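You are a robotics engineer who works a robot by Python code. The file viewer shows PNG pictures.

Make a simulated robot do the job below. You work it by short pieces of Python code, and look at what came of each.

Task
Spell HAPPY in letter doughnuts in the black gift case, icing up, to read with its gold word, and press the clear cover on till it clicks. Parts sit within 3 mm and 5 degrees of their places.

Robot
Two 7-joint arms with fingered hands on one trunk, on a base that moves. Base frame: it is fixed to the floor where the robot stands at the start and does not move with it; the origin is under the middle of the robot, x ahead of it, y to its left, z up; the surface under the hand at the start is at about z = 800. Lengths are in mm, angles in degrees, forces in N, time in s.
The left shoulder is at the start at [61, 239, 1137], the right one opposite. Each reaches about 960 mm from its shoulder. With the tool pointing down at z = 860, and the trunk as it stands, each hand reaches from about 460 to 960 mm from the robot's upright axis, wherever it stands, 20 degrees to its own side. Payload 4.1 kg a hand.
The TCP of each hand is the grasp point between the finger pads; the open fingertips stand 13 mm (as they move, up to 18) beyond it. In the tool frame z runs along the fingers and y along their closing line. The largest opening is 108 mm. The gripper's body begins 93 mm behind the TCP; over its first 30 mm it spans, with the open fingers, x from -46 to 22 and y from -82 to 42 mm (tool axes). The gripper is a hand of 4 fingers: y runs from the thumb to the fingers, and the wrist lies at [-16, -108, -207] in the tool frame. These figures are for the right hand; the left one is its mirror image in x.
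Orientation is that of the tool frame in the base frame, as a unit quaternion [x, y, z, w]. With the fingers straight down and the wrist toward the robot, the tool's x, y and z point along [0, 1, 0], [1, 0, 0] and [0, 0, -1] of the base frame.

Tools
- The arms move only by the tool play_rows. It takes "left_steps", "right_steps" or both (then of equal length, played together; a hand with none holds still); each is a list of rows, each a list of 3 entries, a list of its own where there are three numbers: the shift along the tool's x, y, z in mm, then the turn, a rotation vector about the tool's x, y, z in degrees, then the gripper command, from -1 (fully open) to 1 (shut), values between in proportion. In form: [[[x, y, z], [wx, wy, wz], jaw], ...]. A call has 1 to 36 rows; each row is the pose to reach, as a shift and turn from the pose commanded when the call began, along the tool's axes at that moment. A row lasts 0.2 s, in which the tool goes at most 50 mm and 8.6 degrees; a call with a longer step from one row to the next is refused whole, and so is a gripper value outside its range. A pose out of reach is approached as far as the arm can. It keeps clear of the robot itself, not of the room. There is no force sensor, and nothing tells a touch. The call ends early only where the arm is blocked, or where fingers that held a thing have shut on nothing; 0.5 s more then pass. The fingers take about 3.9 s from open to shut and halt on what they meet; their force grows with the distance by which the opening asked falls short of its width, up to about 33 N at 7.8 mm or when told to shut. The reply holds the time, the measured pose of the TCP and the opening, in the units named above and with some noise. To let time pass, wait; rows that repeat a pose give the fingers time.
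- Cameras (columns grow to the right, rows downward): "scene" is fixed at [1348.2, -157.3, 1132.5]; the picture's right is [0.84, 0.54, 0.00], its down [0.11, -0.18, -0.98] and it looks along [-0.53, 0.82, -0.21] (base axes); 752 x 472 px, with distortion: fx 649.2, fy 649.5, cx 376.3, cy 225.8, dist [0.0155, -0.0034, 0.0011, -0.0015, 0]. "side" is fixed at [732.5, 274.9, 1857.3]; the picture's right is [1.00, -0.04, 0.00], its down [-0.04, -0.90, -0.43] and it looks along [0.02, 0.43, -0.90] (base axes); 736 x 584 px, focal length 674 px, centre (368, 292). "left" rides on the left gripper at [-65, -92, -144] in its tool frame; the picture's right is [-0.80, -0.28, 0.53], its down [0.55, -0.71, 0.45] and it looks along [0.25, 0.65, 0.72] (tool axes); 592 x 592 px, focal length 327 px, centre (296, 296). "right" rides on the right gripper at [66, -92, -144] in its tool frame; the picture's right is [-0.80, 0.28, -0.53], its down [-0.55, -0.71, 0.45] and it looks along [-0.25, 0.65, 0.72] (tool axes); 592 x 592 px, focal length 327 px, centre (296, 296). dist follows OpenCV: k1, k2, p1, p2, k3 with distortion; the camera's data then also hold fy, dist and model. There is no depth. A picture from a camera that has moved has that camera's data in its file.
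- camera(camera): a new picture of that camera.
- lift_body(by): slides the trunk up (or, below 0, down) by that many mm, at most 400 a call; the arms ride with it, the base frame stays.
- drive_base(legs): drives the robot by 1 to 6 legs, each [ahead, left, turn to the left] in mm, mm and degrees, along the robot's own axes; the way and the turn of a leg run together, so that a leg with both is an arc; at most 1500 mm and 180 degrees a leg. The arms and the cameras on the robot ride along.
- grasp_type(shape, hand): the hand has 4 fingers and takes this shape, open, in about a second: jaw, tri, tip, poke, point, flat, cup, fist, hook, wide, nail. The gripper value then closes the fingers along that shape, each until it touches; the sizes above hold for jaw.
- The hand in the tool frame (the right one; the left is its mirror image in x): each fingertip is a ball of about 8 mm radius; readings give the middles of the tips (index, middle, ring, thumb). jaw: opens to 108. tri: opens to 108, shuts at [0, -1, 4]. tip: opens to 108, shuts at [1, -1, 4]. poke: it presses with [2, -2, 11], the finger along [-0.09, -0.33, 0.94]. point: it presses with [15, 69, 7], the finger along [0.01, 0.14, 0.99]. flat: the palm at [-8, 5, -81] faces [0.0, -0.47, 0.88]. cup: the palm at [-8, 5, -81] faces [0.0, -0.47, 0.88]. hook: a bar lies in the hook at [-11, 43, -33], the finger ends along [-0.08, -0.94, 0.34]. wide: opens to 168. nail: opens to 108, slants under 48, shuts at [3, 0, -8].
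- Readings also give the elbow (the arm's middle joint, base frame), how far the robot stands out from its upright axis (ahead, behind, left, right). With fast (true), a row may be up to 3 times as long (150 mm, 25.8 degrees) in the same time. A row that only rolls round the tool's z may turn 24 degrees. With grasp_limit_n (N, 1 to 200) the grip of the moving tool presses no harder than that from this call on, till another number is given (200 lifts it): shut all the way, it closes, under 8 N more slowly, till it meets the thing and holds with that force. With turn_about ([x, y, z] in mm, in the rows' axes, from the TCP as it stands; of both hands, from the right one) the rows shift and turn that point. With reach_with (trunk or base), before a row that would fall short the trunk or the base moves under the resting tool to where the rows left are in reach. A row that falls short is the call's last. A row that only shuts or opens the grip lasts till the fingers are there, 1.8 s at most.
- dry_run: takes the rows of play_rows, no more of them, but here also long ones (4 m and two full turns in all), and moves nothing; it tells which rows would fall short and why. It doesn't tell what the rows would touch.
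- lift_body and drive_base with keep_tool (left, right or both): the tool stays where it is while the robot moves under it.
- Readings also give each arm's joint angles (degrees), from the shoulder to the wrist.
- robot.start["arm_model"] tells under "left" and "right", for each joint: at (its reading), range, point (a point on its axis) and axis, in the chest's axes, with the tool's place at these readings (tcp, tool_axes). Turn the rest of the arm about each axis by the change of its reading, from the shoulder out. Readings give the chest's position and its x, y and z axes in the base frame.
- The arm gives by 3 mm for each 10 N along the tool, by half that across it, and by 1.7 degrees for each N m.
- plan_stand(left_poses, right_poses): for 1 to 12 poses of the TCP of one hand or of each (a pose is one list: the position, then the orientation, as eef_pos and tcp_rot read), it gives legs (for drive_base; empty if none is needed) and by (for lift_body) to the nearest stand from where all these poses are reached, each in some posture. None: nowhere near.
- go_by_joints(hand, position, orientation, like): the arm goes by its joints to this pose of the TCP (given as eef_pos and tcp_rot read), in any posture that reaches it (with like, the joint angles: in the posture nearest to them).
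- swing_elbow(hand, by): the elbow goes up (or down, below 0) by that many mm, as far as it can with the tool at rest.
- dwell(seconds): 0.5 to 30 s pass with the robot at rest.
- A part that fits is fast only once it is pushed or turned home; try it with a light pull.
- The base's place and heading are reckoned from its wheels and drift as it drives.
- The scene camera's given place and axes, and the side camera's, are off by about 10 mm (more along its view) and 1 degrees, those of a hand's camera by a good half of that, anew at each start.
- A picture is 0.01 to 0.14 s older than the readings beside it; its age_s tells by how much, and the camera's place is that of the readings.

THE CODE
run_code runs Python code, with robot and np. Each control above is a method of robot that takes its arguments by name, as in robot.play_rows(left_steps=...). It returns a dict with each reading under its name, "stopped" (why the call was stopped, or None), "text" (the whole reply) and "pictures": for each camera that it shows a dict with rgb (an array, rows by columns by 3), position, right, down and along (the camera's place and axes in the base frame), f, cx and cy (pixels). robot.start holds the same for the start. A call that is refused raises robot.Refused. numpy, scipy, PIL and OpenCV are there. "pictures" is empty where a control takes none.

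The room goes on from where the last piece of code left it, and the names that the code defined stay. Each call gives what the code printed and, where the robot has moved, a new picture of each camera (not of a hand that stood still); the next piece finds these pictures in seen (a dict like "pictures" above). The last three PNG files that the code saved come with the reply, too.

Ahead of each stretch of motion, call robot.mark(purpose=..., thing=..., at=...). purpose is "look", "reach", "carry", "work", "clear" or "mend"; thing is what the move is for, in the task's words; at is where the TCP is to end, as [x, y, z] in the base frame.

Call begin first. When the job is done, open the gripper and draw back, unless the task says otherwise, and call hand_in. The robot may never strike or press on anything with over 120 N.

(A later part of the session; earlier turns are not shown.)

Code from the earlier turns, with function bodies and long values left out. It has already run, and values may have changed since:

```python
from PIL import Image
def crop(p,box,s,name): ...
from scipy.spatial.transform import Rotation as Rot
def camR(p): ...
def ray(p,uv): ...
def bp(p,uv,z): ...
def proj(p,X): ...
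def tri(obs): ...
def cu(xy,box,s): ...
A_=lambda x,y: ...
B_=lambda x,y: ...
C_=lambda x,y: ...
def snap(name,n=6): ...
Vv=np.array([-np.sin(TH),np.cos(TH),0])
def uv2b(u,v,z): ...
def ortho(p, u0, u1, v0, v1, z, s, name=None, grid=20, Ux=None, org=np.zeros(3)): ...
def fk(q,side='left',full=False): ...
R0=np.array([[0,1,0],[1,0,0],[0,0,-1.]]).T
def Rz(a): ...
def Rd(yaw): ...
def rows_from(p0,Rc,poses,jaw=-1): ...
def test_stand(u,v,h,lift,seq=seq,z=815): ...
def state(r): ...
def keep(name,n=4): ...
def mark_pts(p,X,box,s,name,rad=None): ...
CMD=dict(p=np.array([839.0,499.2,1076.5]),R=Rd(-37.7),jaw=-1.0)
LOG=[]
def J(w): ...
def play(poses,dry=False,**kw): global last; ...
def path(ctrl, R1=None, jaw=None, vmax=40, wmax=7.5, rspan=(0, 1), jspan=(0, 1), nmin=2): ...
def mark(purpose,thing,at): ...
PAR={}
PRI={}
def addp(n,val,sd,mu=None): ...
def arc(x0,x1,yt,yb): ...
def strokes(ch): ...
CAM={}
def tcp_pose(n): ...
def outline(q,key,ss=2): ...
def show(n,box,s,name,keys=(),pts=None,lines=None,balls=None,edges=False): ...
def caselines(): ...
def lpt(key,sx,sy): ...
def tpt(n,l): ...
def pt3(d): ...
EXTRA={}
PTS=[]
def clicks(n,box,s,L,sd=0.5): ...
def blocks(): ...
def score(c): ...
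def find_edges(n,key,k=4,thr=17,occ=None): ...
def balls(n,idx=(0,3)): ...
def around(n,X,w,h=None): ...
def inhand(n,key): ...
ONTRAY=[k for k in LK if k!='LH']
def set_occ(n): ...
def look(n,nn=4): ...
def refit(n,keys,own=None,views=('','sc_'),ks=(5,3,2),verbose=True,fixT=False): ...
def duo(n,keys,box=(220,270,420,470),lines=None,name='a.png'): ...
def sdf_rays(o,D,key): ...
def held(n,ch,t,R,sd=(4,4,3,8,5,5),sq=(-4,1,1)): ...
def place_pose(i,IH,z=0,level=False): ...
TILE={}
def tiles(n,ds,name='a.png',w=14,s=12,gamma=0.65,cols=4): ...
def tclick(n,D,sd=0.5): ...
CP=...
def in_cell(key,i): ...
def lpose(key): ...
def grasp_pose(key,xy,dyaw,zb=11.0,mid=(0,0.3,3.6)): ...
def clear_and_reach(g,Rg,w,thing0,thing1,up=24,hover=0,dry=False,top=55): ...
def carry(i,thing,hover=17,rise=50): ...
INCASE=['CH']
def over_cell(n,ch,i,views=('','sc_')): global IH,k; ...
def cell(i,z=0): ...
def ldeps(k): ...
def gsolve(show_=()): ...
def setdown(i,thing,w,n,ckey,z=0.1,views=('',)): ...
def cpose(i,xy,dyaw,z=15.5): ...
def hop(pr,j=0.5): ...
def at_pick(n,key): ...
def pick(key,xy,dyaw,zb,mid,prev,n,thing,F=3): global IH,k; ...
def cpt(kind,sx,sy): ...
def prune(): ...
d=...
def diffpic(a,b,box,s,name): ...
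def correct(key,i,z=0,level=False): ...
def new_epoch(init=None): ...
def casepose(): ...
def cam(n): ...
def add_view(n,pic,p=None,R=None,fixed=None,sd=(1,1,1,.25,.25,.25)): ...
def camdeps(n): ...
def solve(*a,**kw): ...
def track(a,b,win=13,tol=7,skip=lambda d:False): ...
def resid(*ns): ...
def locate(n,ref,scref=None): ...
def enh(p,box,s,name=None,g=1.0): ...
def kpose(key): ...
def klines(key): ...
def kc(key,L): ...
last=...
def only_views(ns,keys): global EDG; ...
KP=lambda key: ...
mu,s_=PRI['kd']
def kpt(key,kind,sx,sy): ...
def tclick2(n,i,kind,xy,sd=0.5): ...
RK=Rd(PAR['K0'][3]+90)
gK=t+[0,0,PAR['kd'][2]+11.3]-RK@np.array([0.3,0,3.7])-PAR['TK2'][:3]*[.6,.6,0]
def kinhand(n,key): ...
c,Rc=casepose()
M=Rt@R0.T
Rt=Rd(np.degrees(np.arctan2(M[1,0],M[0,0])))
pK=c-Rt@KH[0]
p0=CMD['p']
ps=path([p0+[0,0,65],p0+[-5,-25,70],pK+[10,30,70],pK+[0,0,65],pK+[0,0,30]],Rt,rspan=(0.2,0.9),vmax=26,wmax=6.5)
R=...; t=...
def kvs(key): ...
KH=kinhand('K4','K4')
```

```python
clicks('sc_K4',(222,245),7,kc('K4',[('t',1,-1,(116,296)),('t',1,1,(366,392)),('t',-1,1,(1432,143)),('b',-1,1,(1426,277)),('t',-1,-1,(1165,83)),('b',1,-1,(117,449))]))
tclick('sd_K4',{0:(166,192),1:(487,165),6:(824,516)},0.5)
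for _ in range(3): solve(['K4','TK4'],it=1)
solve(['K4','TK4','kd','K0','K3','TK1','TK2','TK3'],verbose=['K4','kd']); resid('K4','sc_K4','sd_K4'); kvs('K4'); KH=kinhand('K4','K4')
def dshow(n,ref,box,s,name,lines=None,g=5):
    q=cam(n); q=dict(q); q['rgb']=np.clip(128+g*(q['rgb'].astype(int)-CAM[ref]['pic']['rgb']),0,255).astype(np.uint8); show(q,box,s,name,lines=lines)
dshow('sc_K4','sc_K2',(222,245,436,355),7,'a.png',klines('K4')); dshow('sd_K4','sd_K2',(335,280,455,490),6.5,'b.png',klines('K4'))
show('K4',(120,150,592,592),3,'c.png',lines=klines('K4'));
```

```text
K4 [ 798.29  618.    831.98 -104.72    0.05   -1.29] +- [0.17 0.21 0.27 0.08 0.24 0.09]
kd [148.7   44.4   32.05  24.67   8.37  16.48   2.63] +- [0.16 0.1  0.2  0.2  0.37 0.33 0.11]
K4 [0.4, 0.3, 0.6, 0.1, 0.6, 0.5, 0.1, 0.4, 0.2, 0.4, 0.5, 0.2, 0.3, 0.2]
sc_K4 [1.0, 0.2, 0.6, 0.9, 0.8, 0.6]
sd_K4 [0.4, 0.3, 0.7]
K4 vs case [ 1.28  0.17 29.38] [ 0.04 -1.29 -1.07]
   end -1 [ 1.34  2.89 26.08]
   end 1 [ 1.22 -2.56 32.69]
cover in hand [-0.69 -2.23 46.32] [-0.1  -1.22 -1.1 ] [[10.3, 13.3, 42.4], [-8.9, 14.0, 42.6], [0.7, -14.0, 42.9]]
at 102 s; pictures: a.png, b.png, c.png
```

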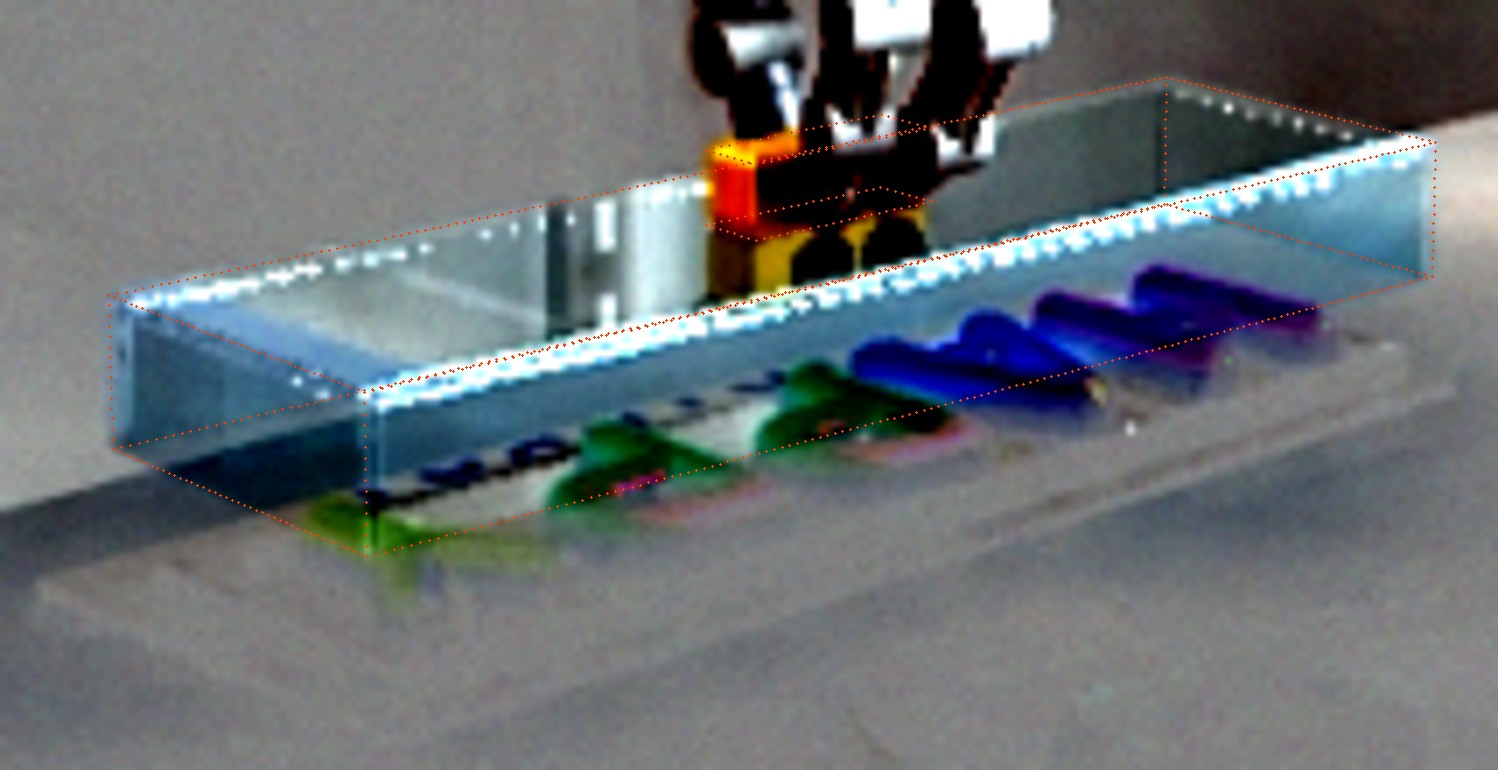

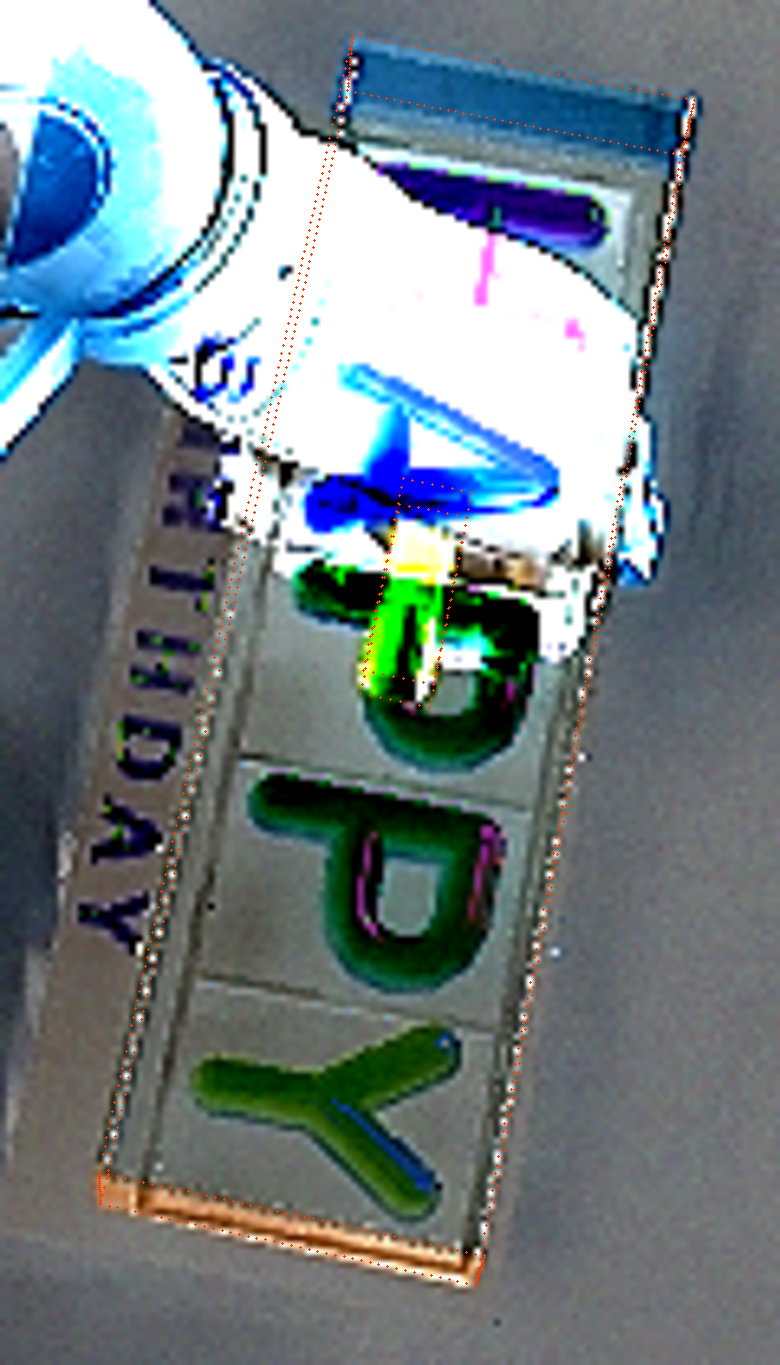

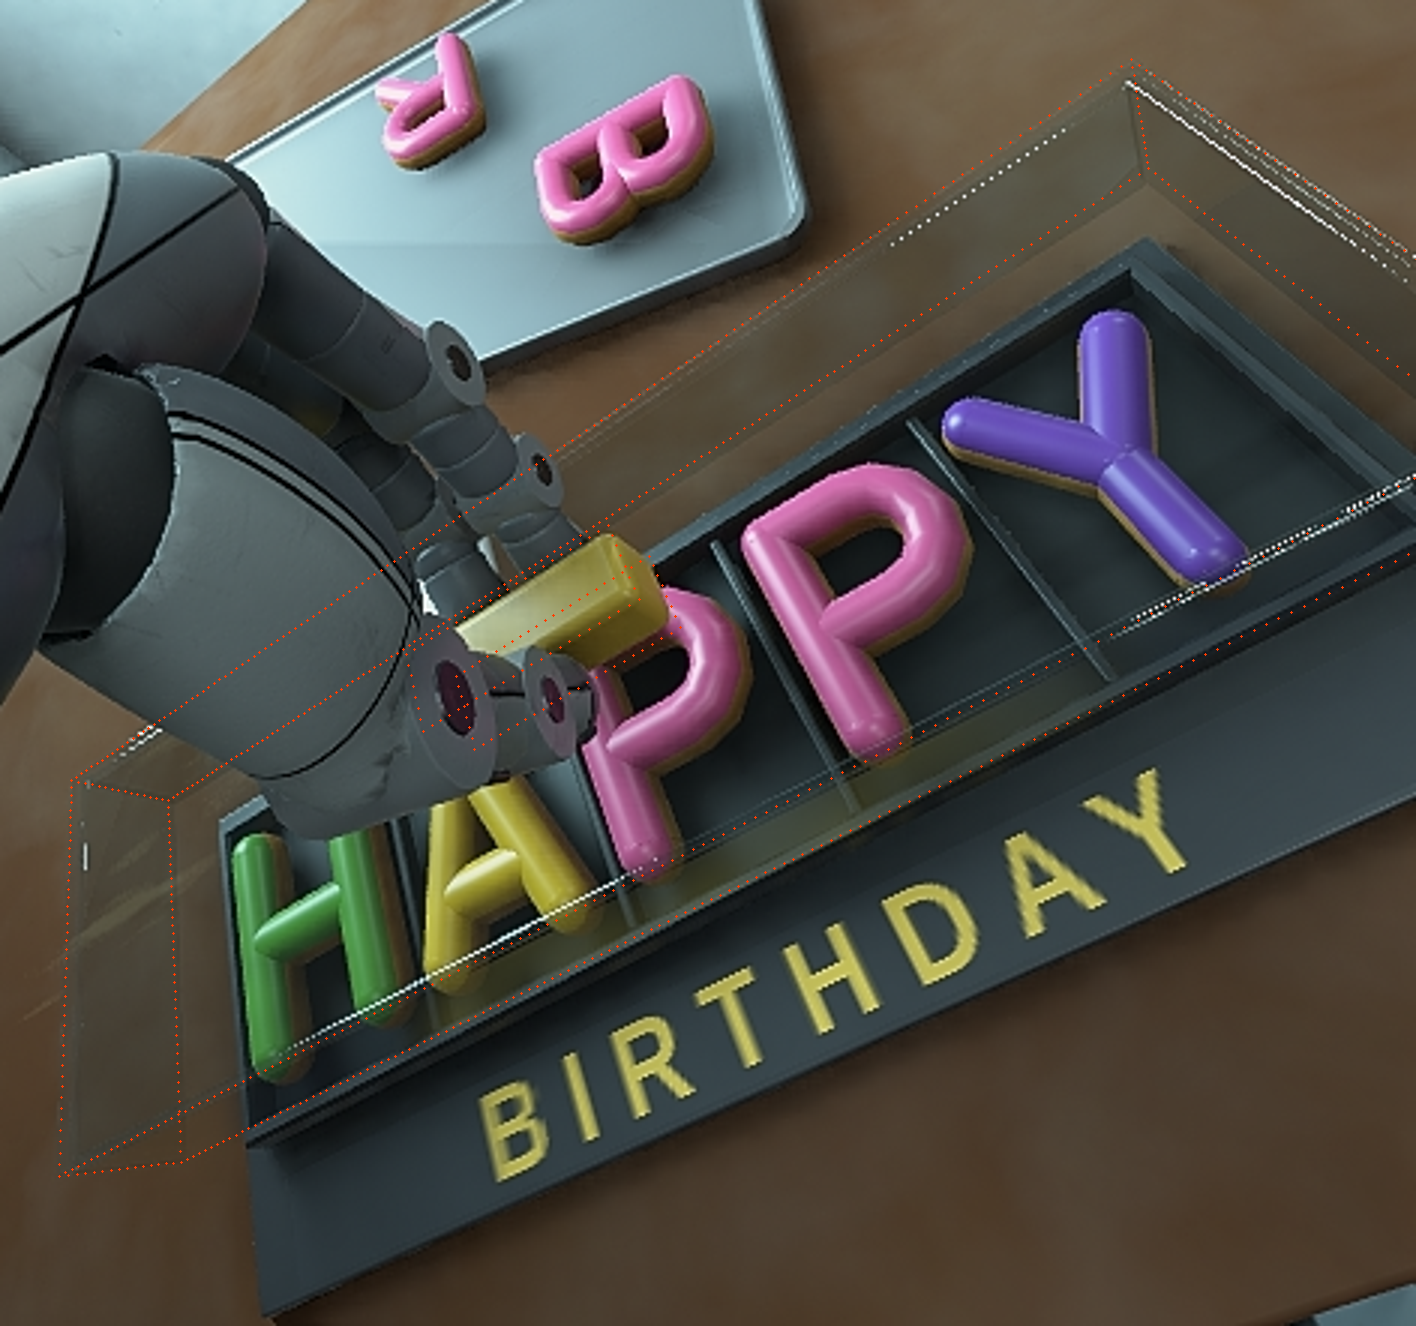

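```python
def kcorrect(key,z):
    t,R=kpose(key); c,Rc=casepose(); dR=Rc@R.T; return c+[0,0,z]+dR@(CMD['p']-t),dR@CMD['R']
p,Rt=kcorrect('K4',12.3); p=p+0.3*PAR['TK4'][:3]
mark('carry','clear cover',p-[0,0,12.3]); play(path([p+[0,0,10],p],Rt,vmax=6,rspan=(0,.6)))
def klook(n,prev):
    look(n,8); PAR['T'+n][:]=PAR['T'+prev]; refit(n,ONTRAY+INCASE,verbose=False); track(prev,n,tol=3); solve(['T'+n],verbose=True); resid(n)
    p,R=tcp_pose(n); t=p+R@KH[0]; Rk=R@KH[1]; yaw=np.degrees(np.arctan2(Rk[1,0],Rk[0,0])); rv=Rot.from_matrix(Rz(yaw).T@Rk).as_rotvec(degrees=True)
    addp(n,list(t)+[yaw,rv[0],rv[1]],[1,1,1,1,1,1]); kvs(n)
    tiles(n,KP(n),'a.png',w=18,s=9,cols=3); dshow('sc_'+n,'sc_K2',(222,250,436,360),7,'b.png',klines(n)); dshow('sd_'+n,'sd_K2',(335,280,455,490),6.5,'c.png',klines(n))
klook('K5','K4')
```

```text
rows 5 stopped None t 103.4 pos [798.4 619.5 862.2] err [-1.74  0.54  0.7 ] roterr [-0.03  0.36 -0.07] w 10.7 
 tips [[-10.3, 11.0, 3.7], [9.0, 11.6, 3.4], [27.0, -5.5, -71.2], [-0.2, -16.2, 3.4]] 
 q [  57.   124.6 -127.   118.3  -40.5  -17.4  148.1] elbow [553.0, 758.9, 1355.0] chest [198.8, 299.8, 1204.0]
32 K5 cam in tool [ -67.78  -91.46 -143.13] [ -34.34  -48.14 -141.33]
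  cam-derived tcp - cmd [-2.14 -1.2  -0.45] [ 0.02  0.36 -0.05]
tracked K5 6 of 8
TK5 [-0.5   0.33 -0.92 -0.04  0.1   0.05] +- [0.07 0.09 0.1  0.06 0.05 0.03]
K5 [0.4, 0.2, 0.4, 0.5, 0.3, 0.7]
K5 vs case [-0.55 -1.16 11.67] [-0.23  0.   -0.08]
   end -1 [-0.55 -0.96 11.67]
   end 1 [-0.55 -1.35 11.66]
at 103 s; pictures: scene, left, side, a.png, b.png, c.png
```

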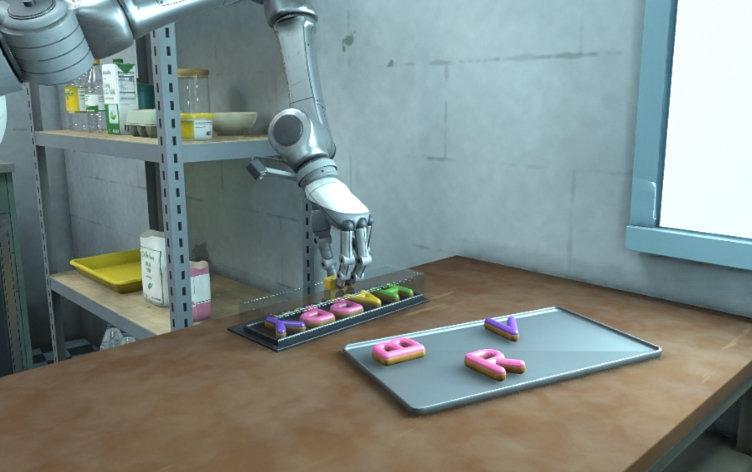

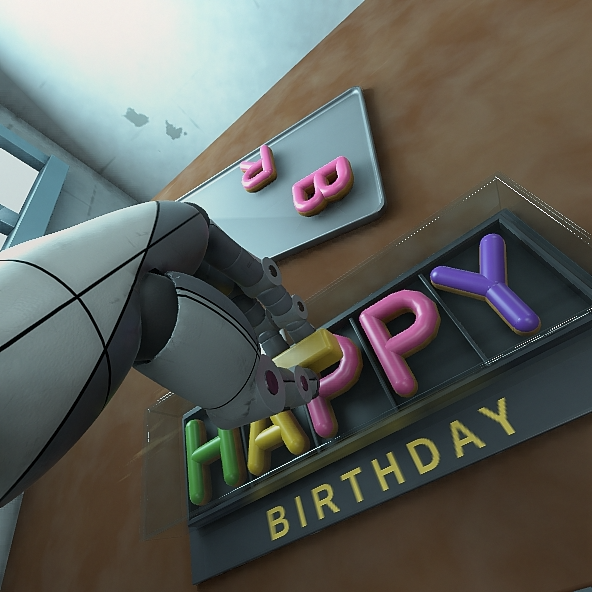

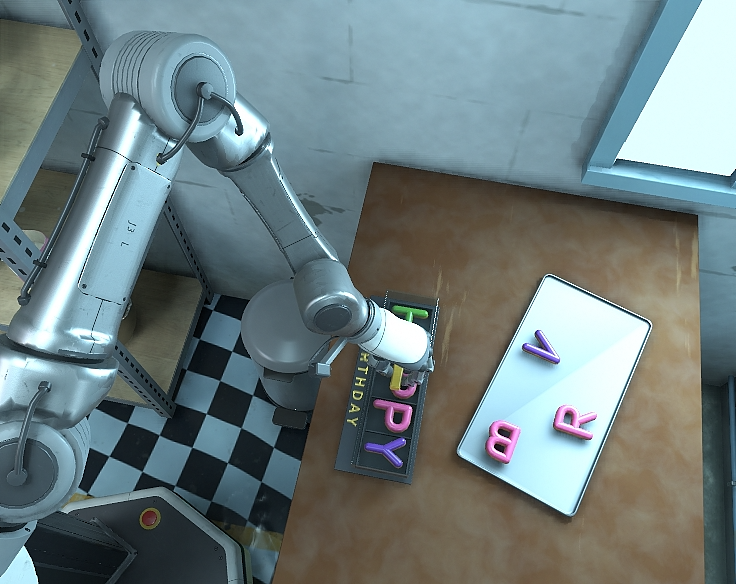

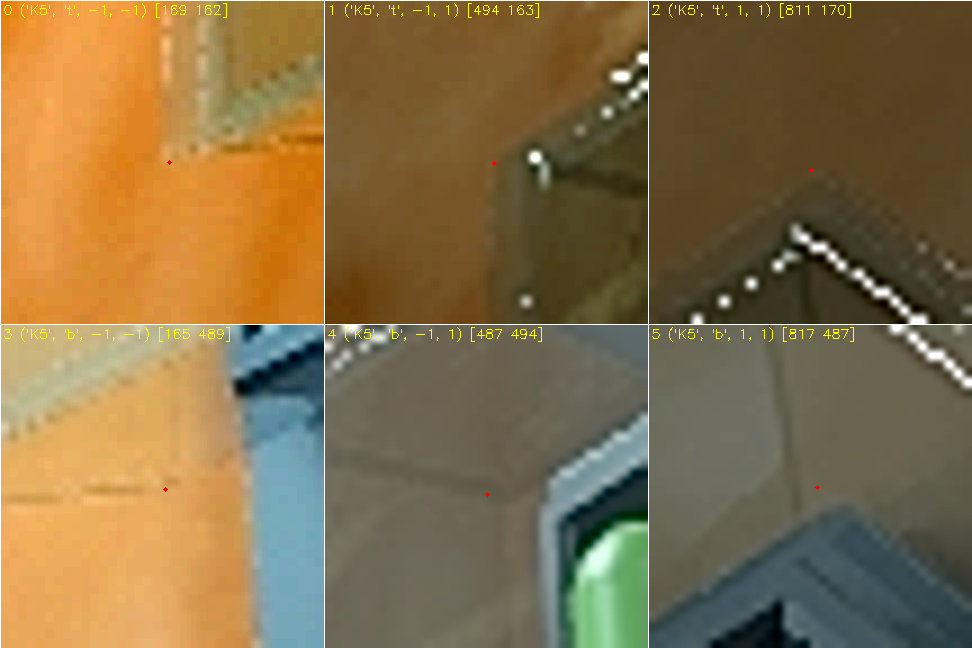

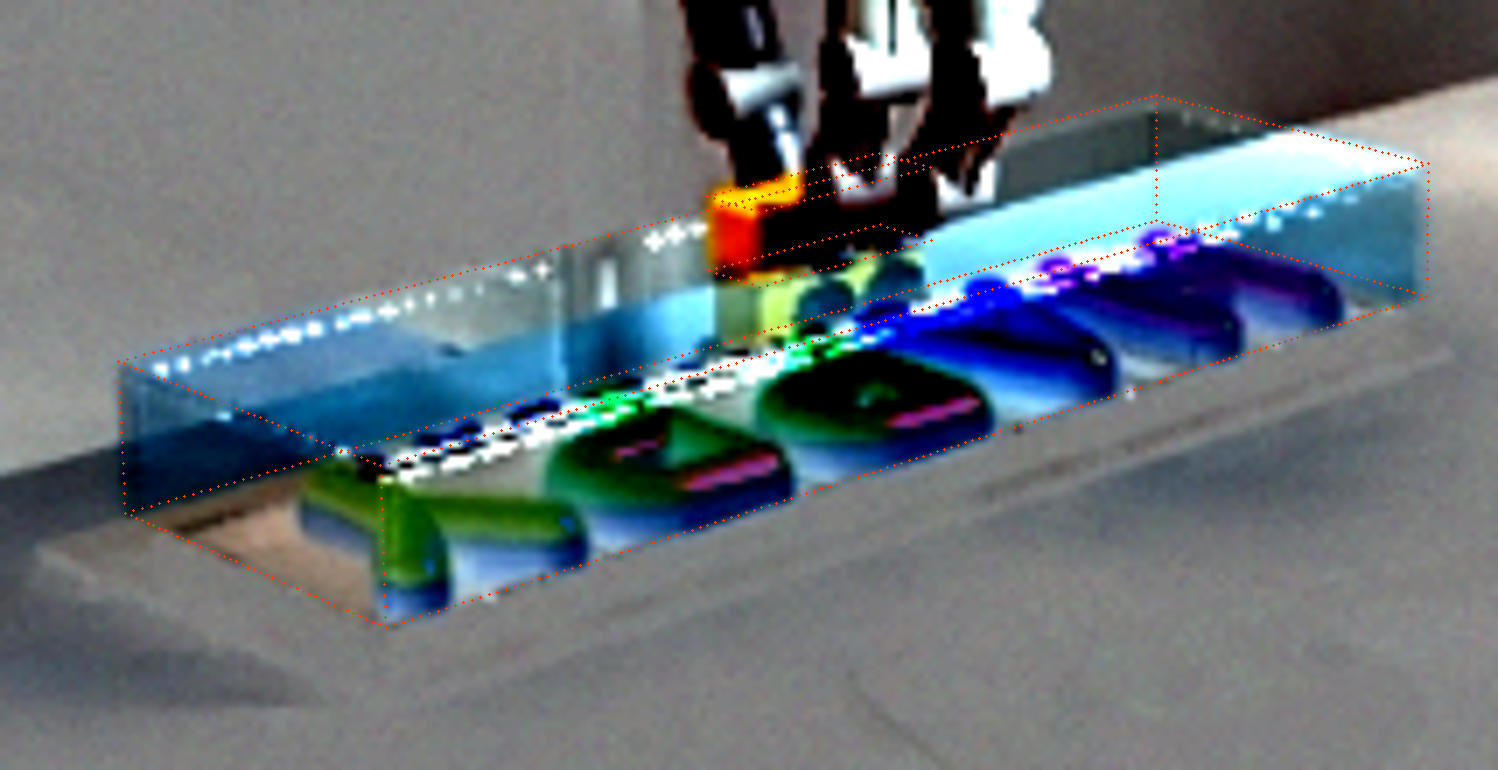

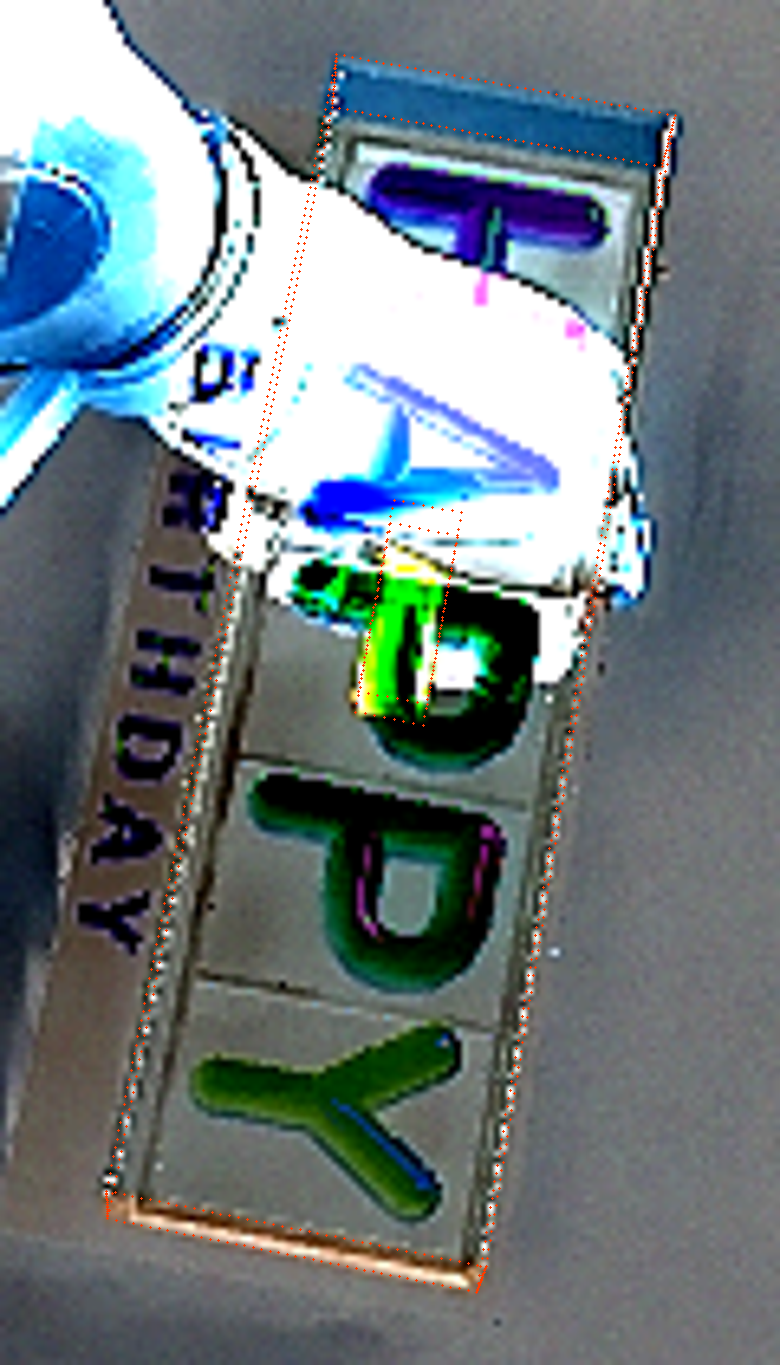

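```python
p,Rt=kcorrect('K5',10.4)
play([(p+[0,0,.8],Rt,1.0),(p,Rt,1.0)]); klook('K6','K5')
```

```text
rows 2 stopped None t 104.3 pos [799.5 617.7 860.8] err [-1.45 -0.5   0.56] roterr [ 0.02  0.59 -0.15] w 10.8 
 tips [[-9.1, 11.1, 4.9], [10.2, 11.0, 4.3], [27.0, -5.5, -71.2], [-0.2, -16.2, 3.4]] 
 q [  56.9  124.3 -126.9  118.3  -40.3  -17.7  148. ] elbow [554.8, 756.4, 1355.8] chest [198.8, 299.8, 1204.0]
33 K6 cam in tool [ -67.21  -91.39 -144.92] [ -34.24  -48.31 -141.33]
  cam-derived tcp - cmd [-1.44 -2.11  1.23] [-0.05  0.51 -0.15]
tracked K6 6 of 6
TK6 [-0.89 -0.42 -0.53  0.01  0.29 -0.04] +- [0.07 0.09 0.1  0.06 0.05 0.03]
K6 [0.5, 0.2, 0.2, 0.6, 0.4, 0.8]
K6 vs case [ 0.81 -0.36 10.8 ] [-0.19  0.   -0.09]
   end -1 [ 0.81 -0.12 10.81]
   end 1 [ 0.81 -0.59 10.79]
at 104 s; pictures: scene, side, a.png, b.png, c.png
```

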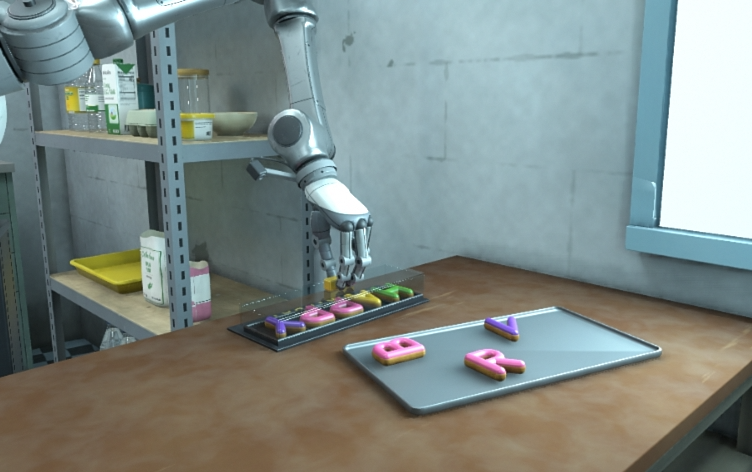

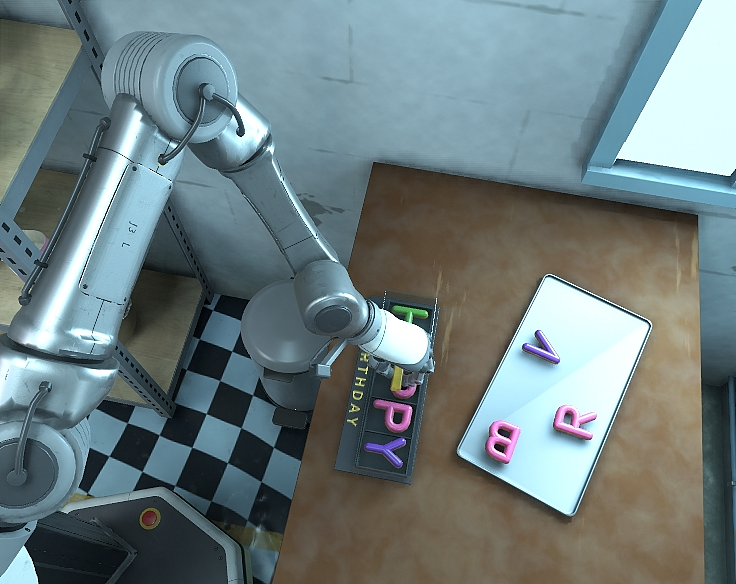

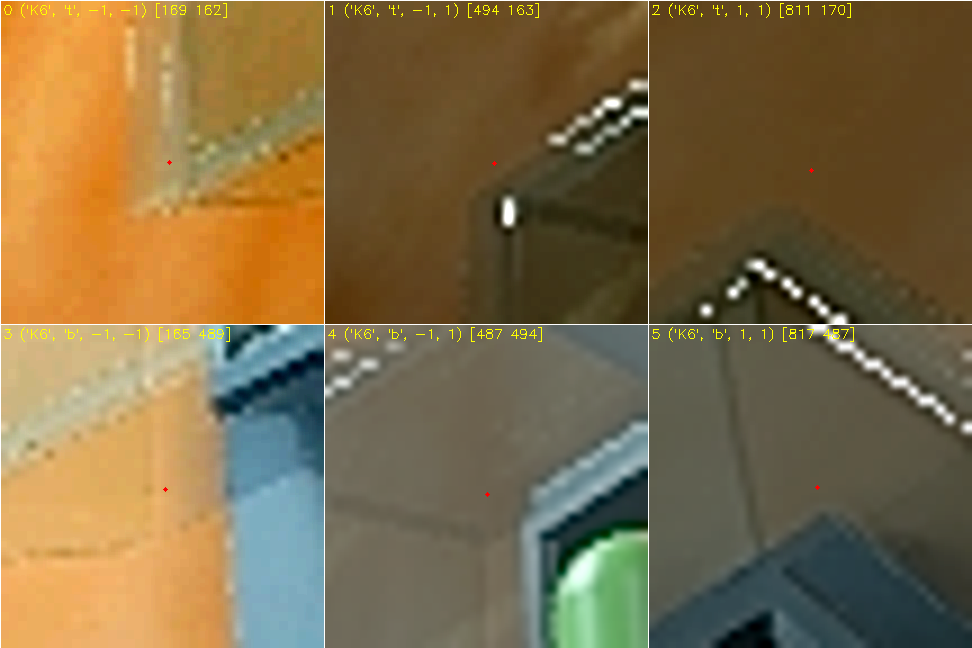

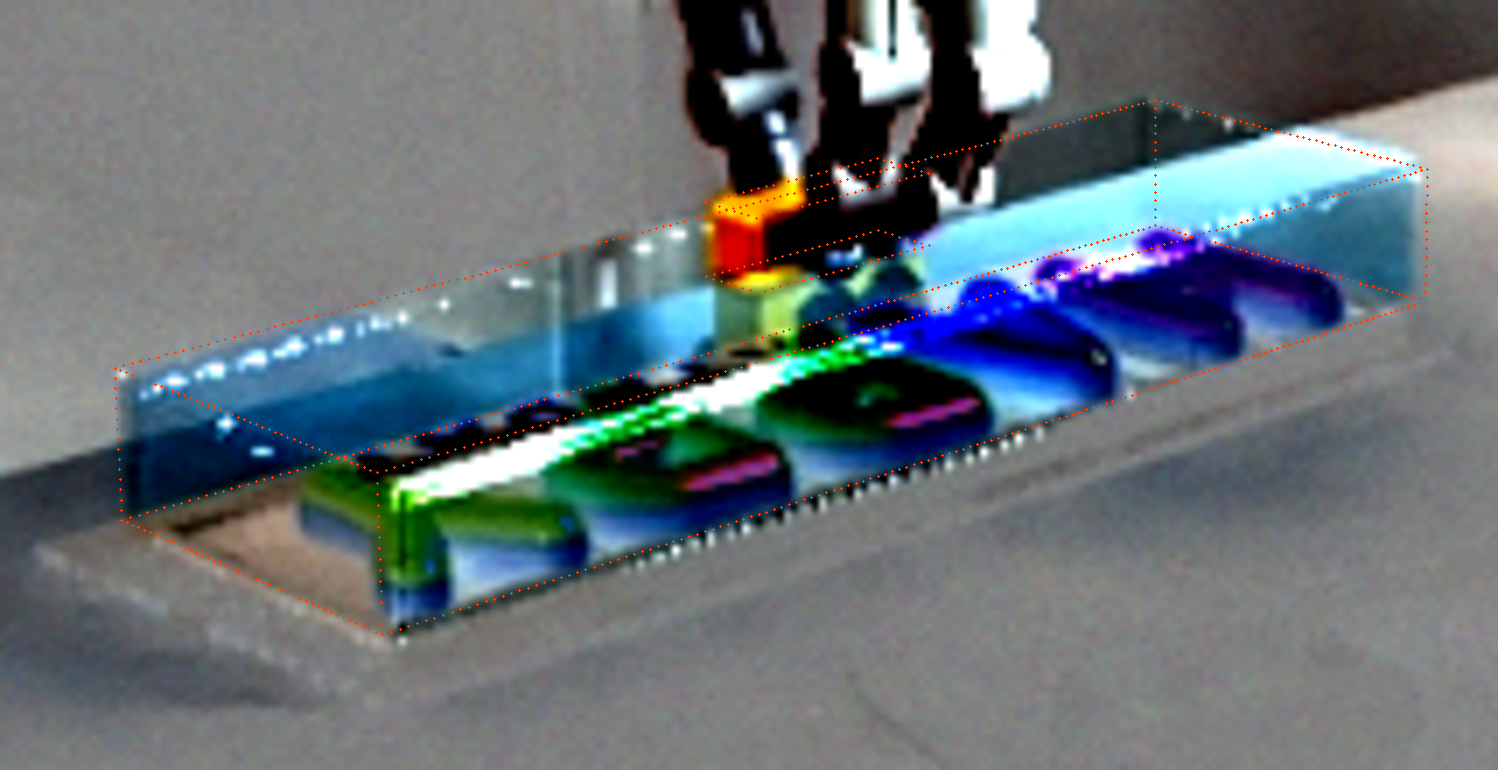

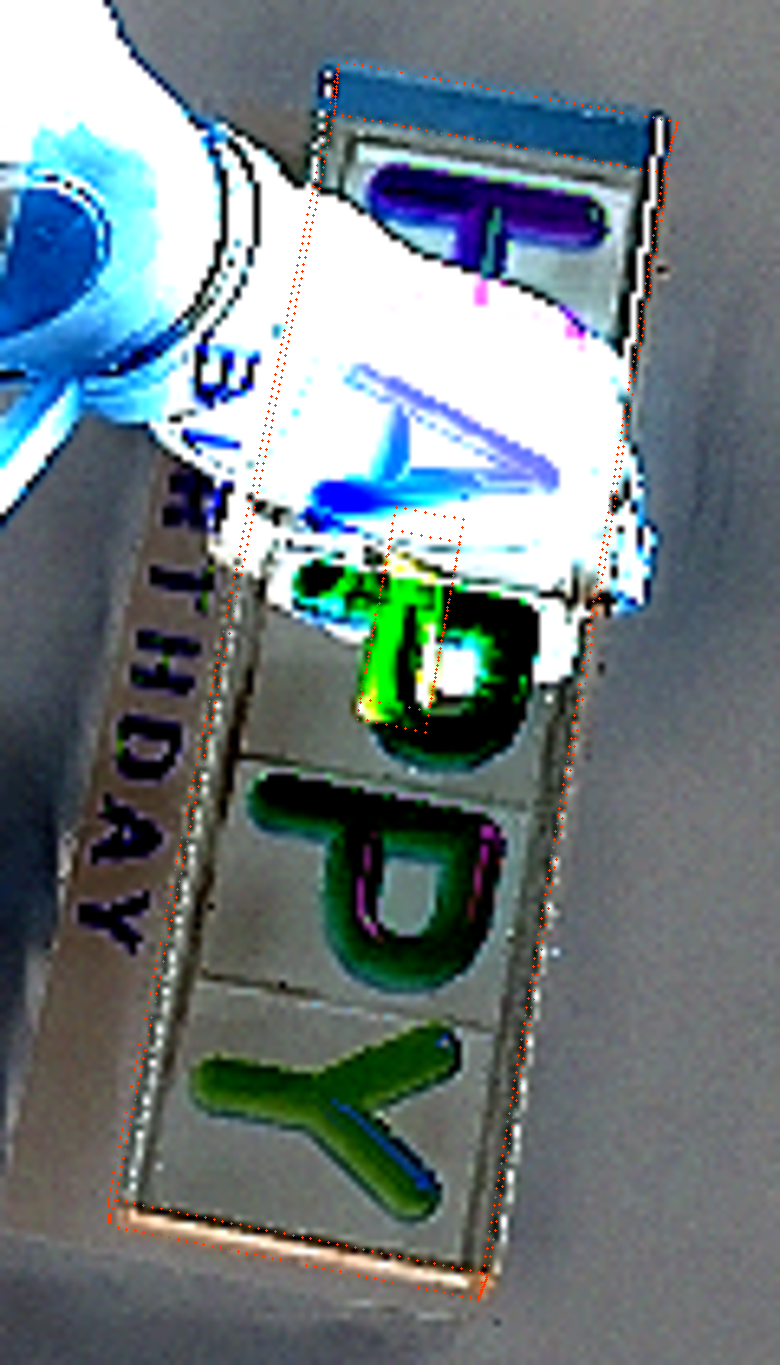

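```python
tclick('K6',{0:(129,219),1:(469,204),2:(774,198)},0.4); tclick2('K6',2,'ti',(760,274)); tclick2('K6',4,'bi',(480,540))
PRI['K6'][1][:]=[1,1,.7,2,2,2]
for _ in range(3): solve(['K6'],it=1)
solve(['K6']); kvs('K6')
dshow('sc_K6','sc_K2',(222,250,436,360),7,'b.png',g=4); dshow('sd_K6','sd_K2',(335,280,455,490),6.5,'c.png',g=4); dshow('sc_K6','sc_K2',(222,250,436,360),7,'a.png',klines('K6'))
```

```text
K6 vs case [-0.06 -1.15 10.95] [-1.12  0.93  1.  ]
   end -1 [-0.02 -3.68 13.34]
   end 1 [-0.1   1.38  8.55]
at 104 s; pictures: b.png, c.png, a.png
```

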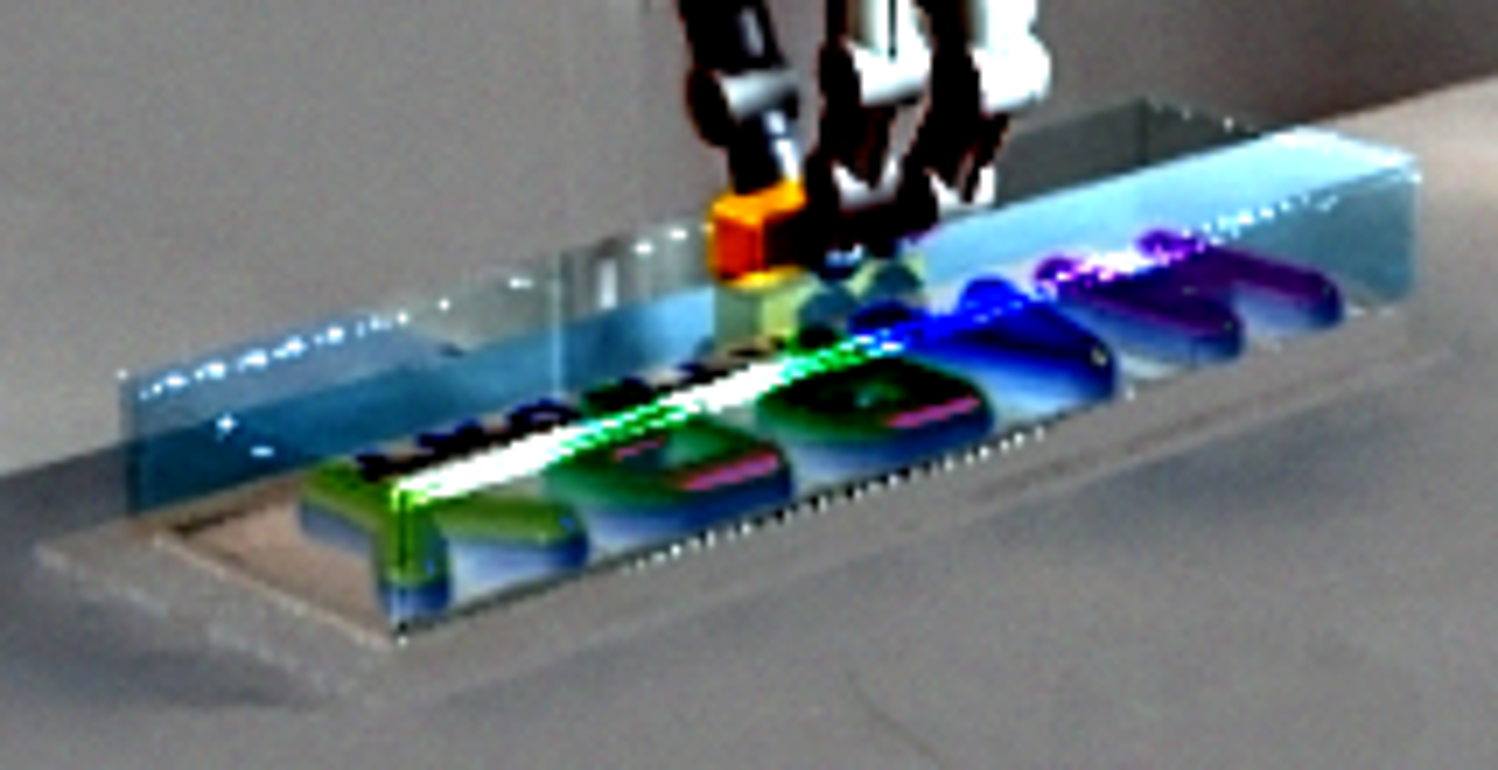

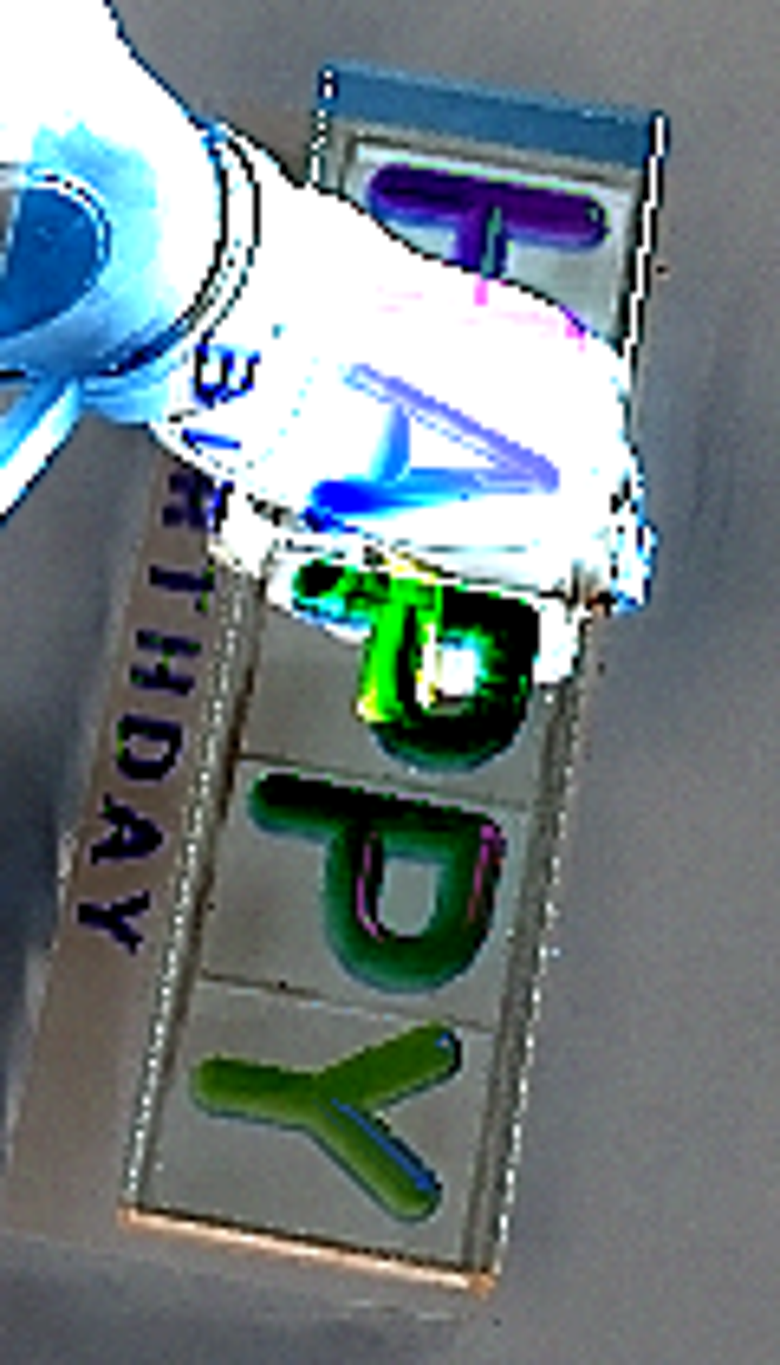

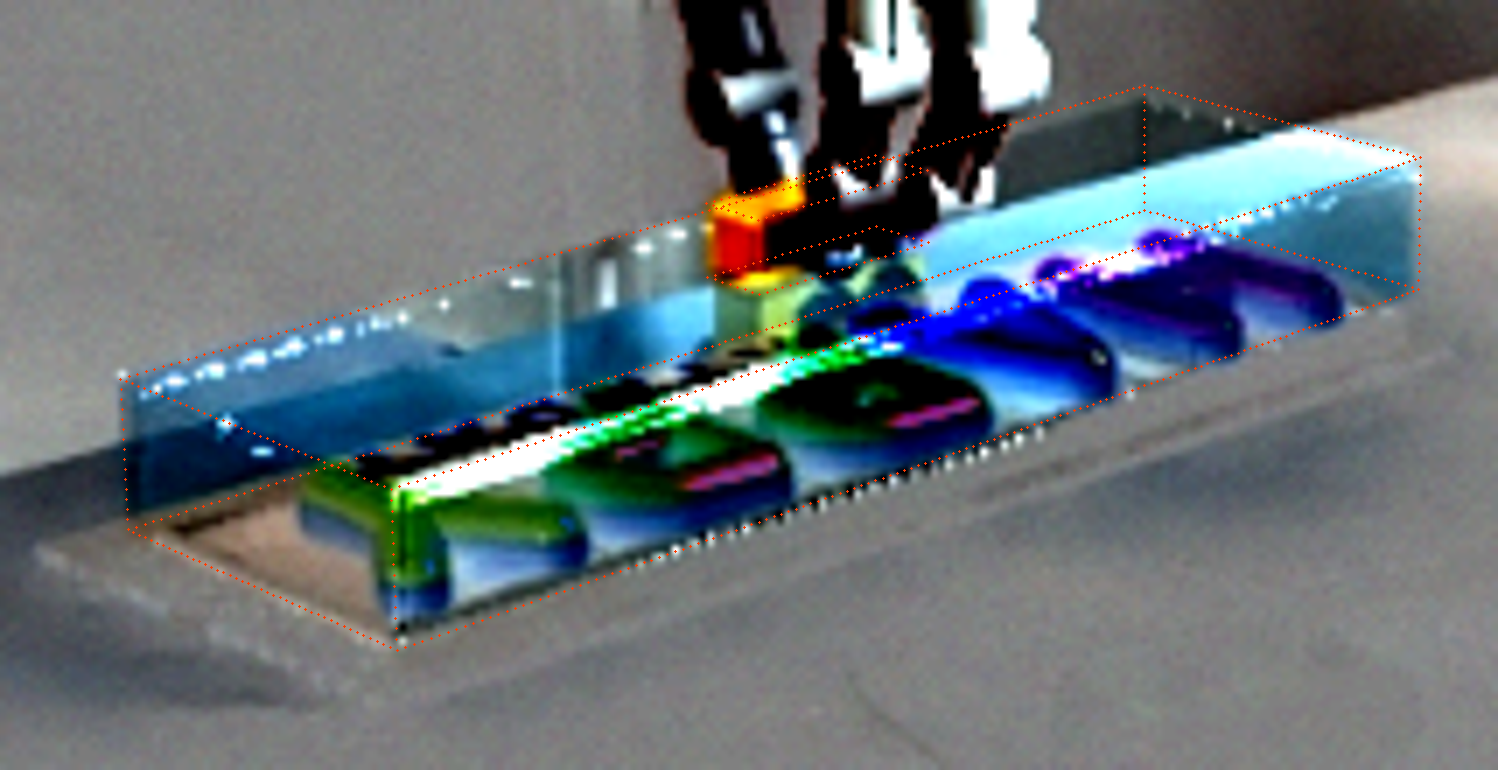

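```python
clicks('sc_K6',(222,250),7,kc('K6',[('t',1,-1,(119,374)),('t',1,1,(399,487)),('t',-1,1,(1419,160)),('t',-1,-1,(1145,91)),('b',-1,1,(1416,297)),('b',1,-1,(127,525)),('b',1,1,(402,646))]))
clicks('sd_K6',(335,280),6.5,kc('K6',[('t',-1,-1,(325,62)),('t',-1,1,(665,116)),('b',1,-1,(120,1222)),('b',1,1,(494,1295))]))
solve(['K6'],verbose=True); resid('K6','sc_K6','sd_K6'); kvs('K6'); KH=kinhand('K6','K6')
ims=[]
for lg,n in zip(LOG[-3:],('K4','K5','K6')):
    print(lg[2]['age_s'],CAM[n]['pic']['age_s'])
    ims.append(np.clip(128+4*(lg[2]['rgb'].astype(int)-CAM[n]['pic']['rgb']),0,255).astype(np.uint8)[150:,120:])
ims.append(np.clip(128+3*(CAM['K6']['pic']['rgb'].astype(int)-CAM['K5']['pic']['rgb']),0,255).astype(np.uint8)[150:,120:])
Image.fromarray(np.vstack([np.hstack(ims[:2]),np.hstack(ims[2:])])).save('a.png')
Image.fromarray(np.hstack([np.array(Image.fromarray(CAM[n]['pic']['rgb']).crop((230,250,360,420)).resize((520,680),Image.BICUBIC)) for n in('K3','K5','K6')])).save('b.png')
print(last['text'])
```

```text
K6 [ 797.22  619.8   813.61 -102.67   -1.22    0.78] +- [0.15 0.18 0.15 0.07 0.23 0.08]
K6 [0.5, 0.2, 0.2, 0.6, 0.4, 0.8, 0.3, 0.3, 0.6, 0.2, 1.2]
sc_K6 [0.3, 1.0, 0.3, 0.6, 0.9, 0.3, 0.7]
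sd_K6 [1.1, 0.5, 0.8, 1.1]
K6 vs case [-0.22 -1.29 11.02] [-1.23  0.77  0.98]
   end -1 [-0.18 -3.77 13.01]
   end 1 [-0.25  1.18  9.04]
cover in hand [ 0.35 -3.14 46.12] [-1.14 -0.45 -0.04] [[9.8, 13.4, 41.4], [-9.5, 13.3, 42.2], [0.9, -13.9, 42.4]]
Traceback (most recent call last):
  File "code61", line 6, in <module>
    print(lg[2]['age_s'],CAM[n]['pic']['age_s'])
          ~~~~~^^^^^^^^^
TypeError: 'NoneType' object is not subscriptable
at 104 s; pictures: none, as the robot has not moved
```

```python
Image.fromarray(np.hstack([np.array(Image.fromarray(CAM[n]['pic']['rgb']).crop((230,250,360,420)).resize((520,680),Image.BICUBIC)) for n in('K3','K5','K6')])).save('b.png')
d=[np.clip(128+4*(lg[2]['rgb'].astype(int)-CAM[n]['pic']['rgb']),0,255).astype(np.uint8)[150:,120:] for lg,n in zip(LOG[-3:-1],('K4','K5'))]
d.append(np.clip(128+3*(CAM['K6']['pic']['rgb'].astype(int)-CAM['K5']['pic']['rgb']),0,255).astype(np.uint8)[150:,120:])
d.append(np.clip(128+3*(CAM['K5']['pic']['rgb'].astype(int)-CAM['K4']['pic']['rgb']),0,255).astype(np.uint8)[150:,120:])
im=Image.fromarray(np.vstack([np.hstack(d[:2]),np.hstack(d[2:])])); im.resize((int(im.width*1.5),int(im.height*1.5))).save('a.png')
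print(last['text'])
```

```text
Traceback (most recent call last):
  File "code62", line 2, in <module>
    d=[np.clip(128+4*(lg[2]['rgb'].astype(int)-CAM[n]['pic']['rgb']),0,255).astype(np.uint8)[150:,120:] for lg,n in zip(LOG[-3:-1],('K4','K5'))]
                      ~~~~~^^^^^^^
TypeError: 'NoneType' object is not subscriptable
at 104 s; pictures: b.png
```

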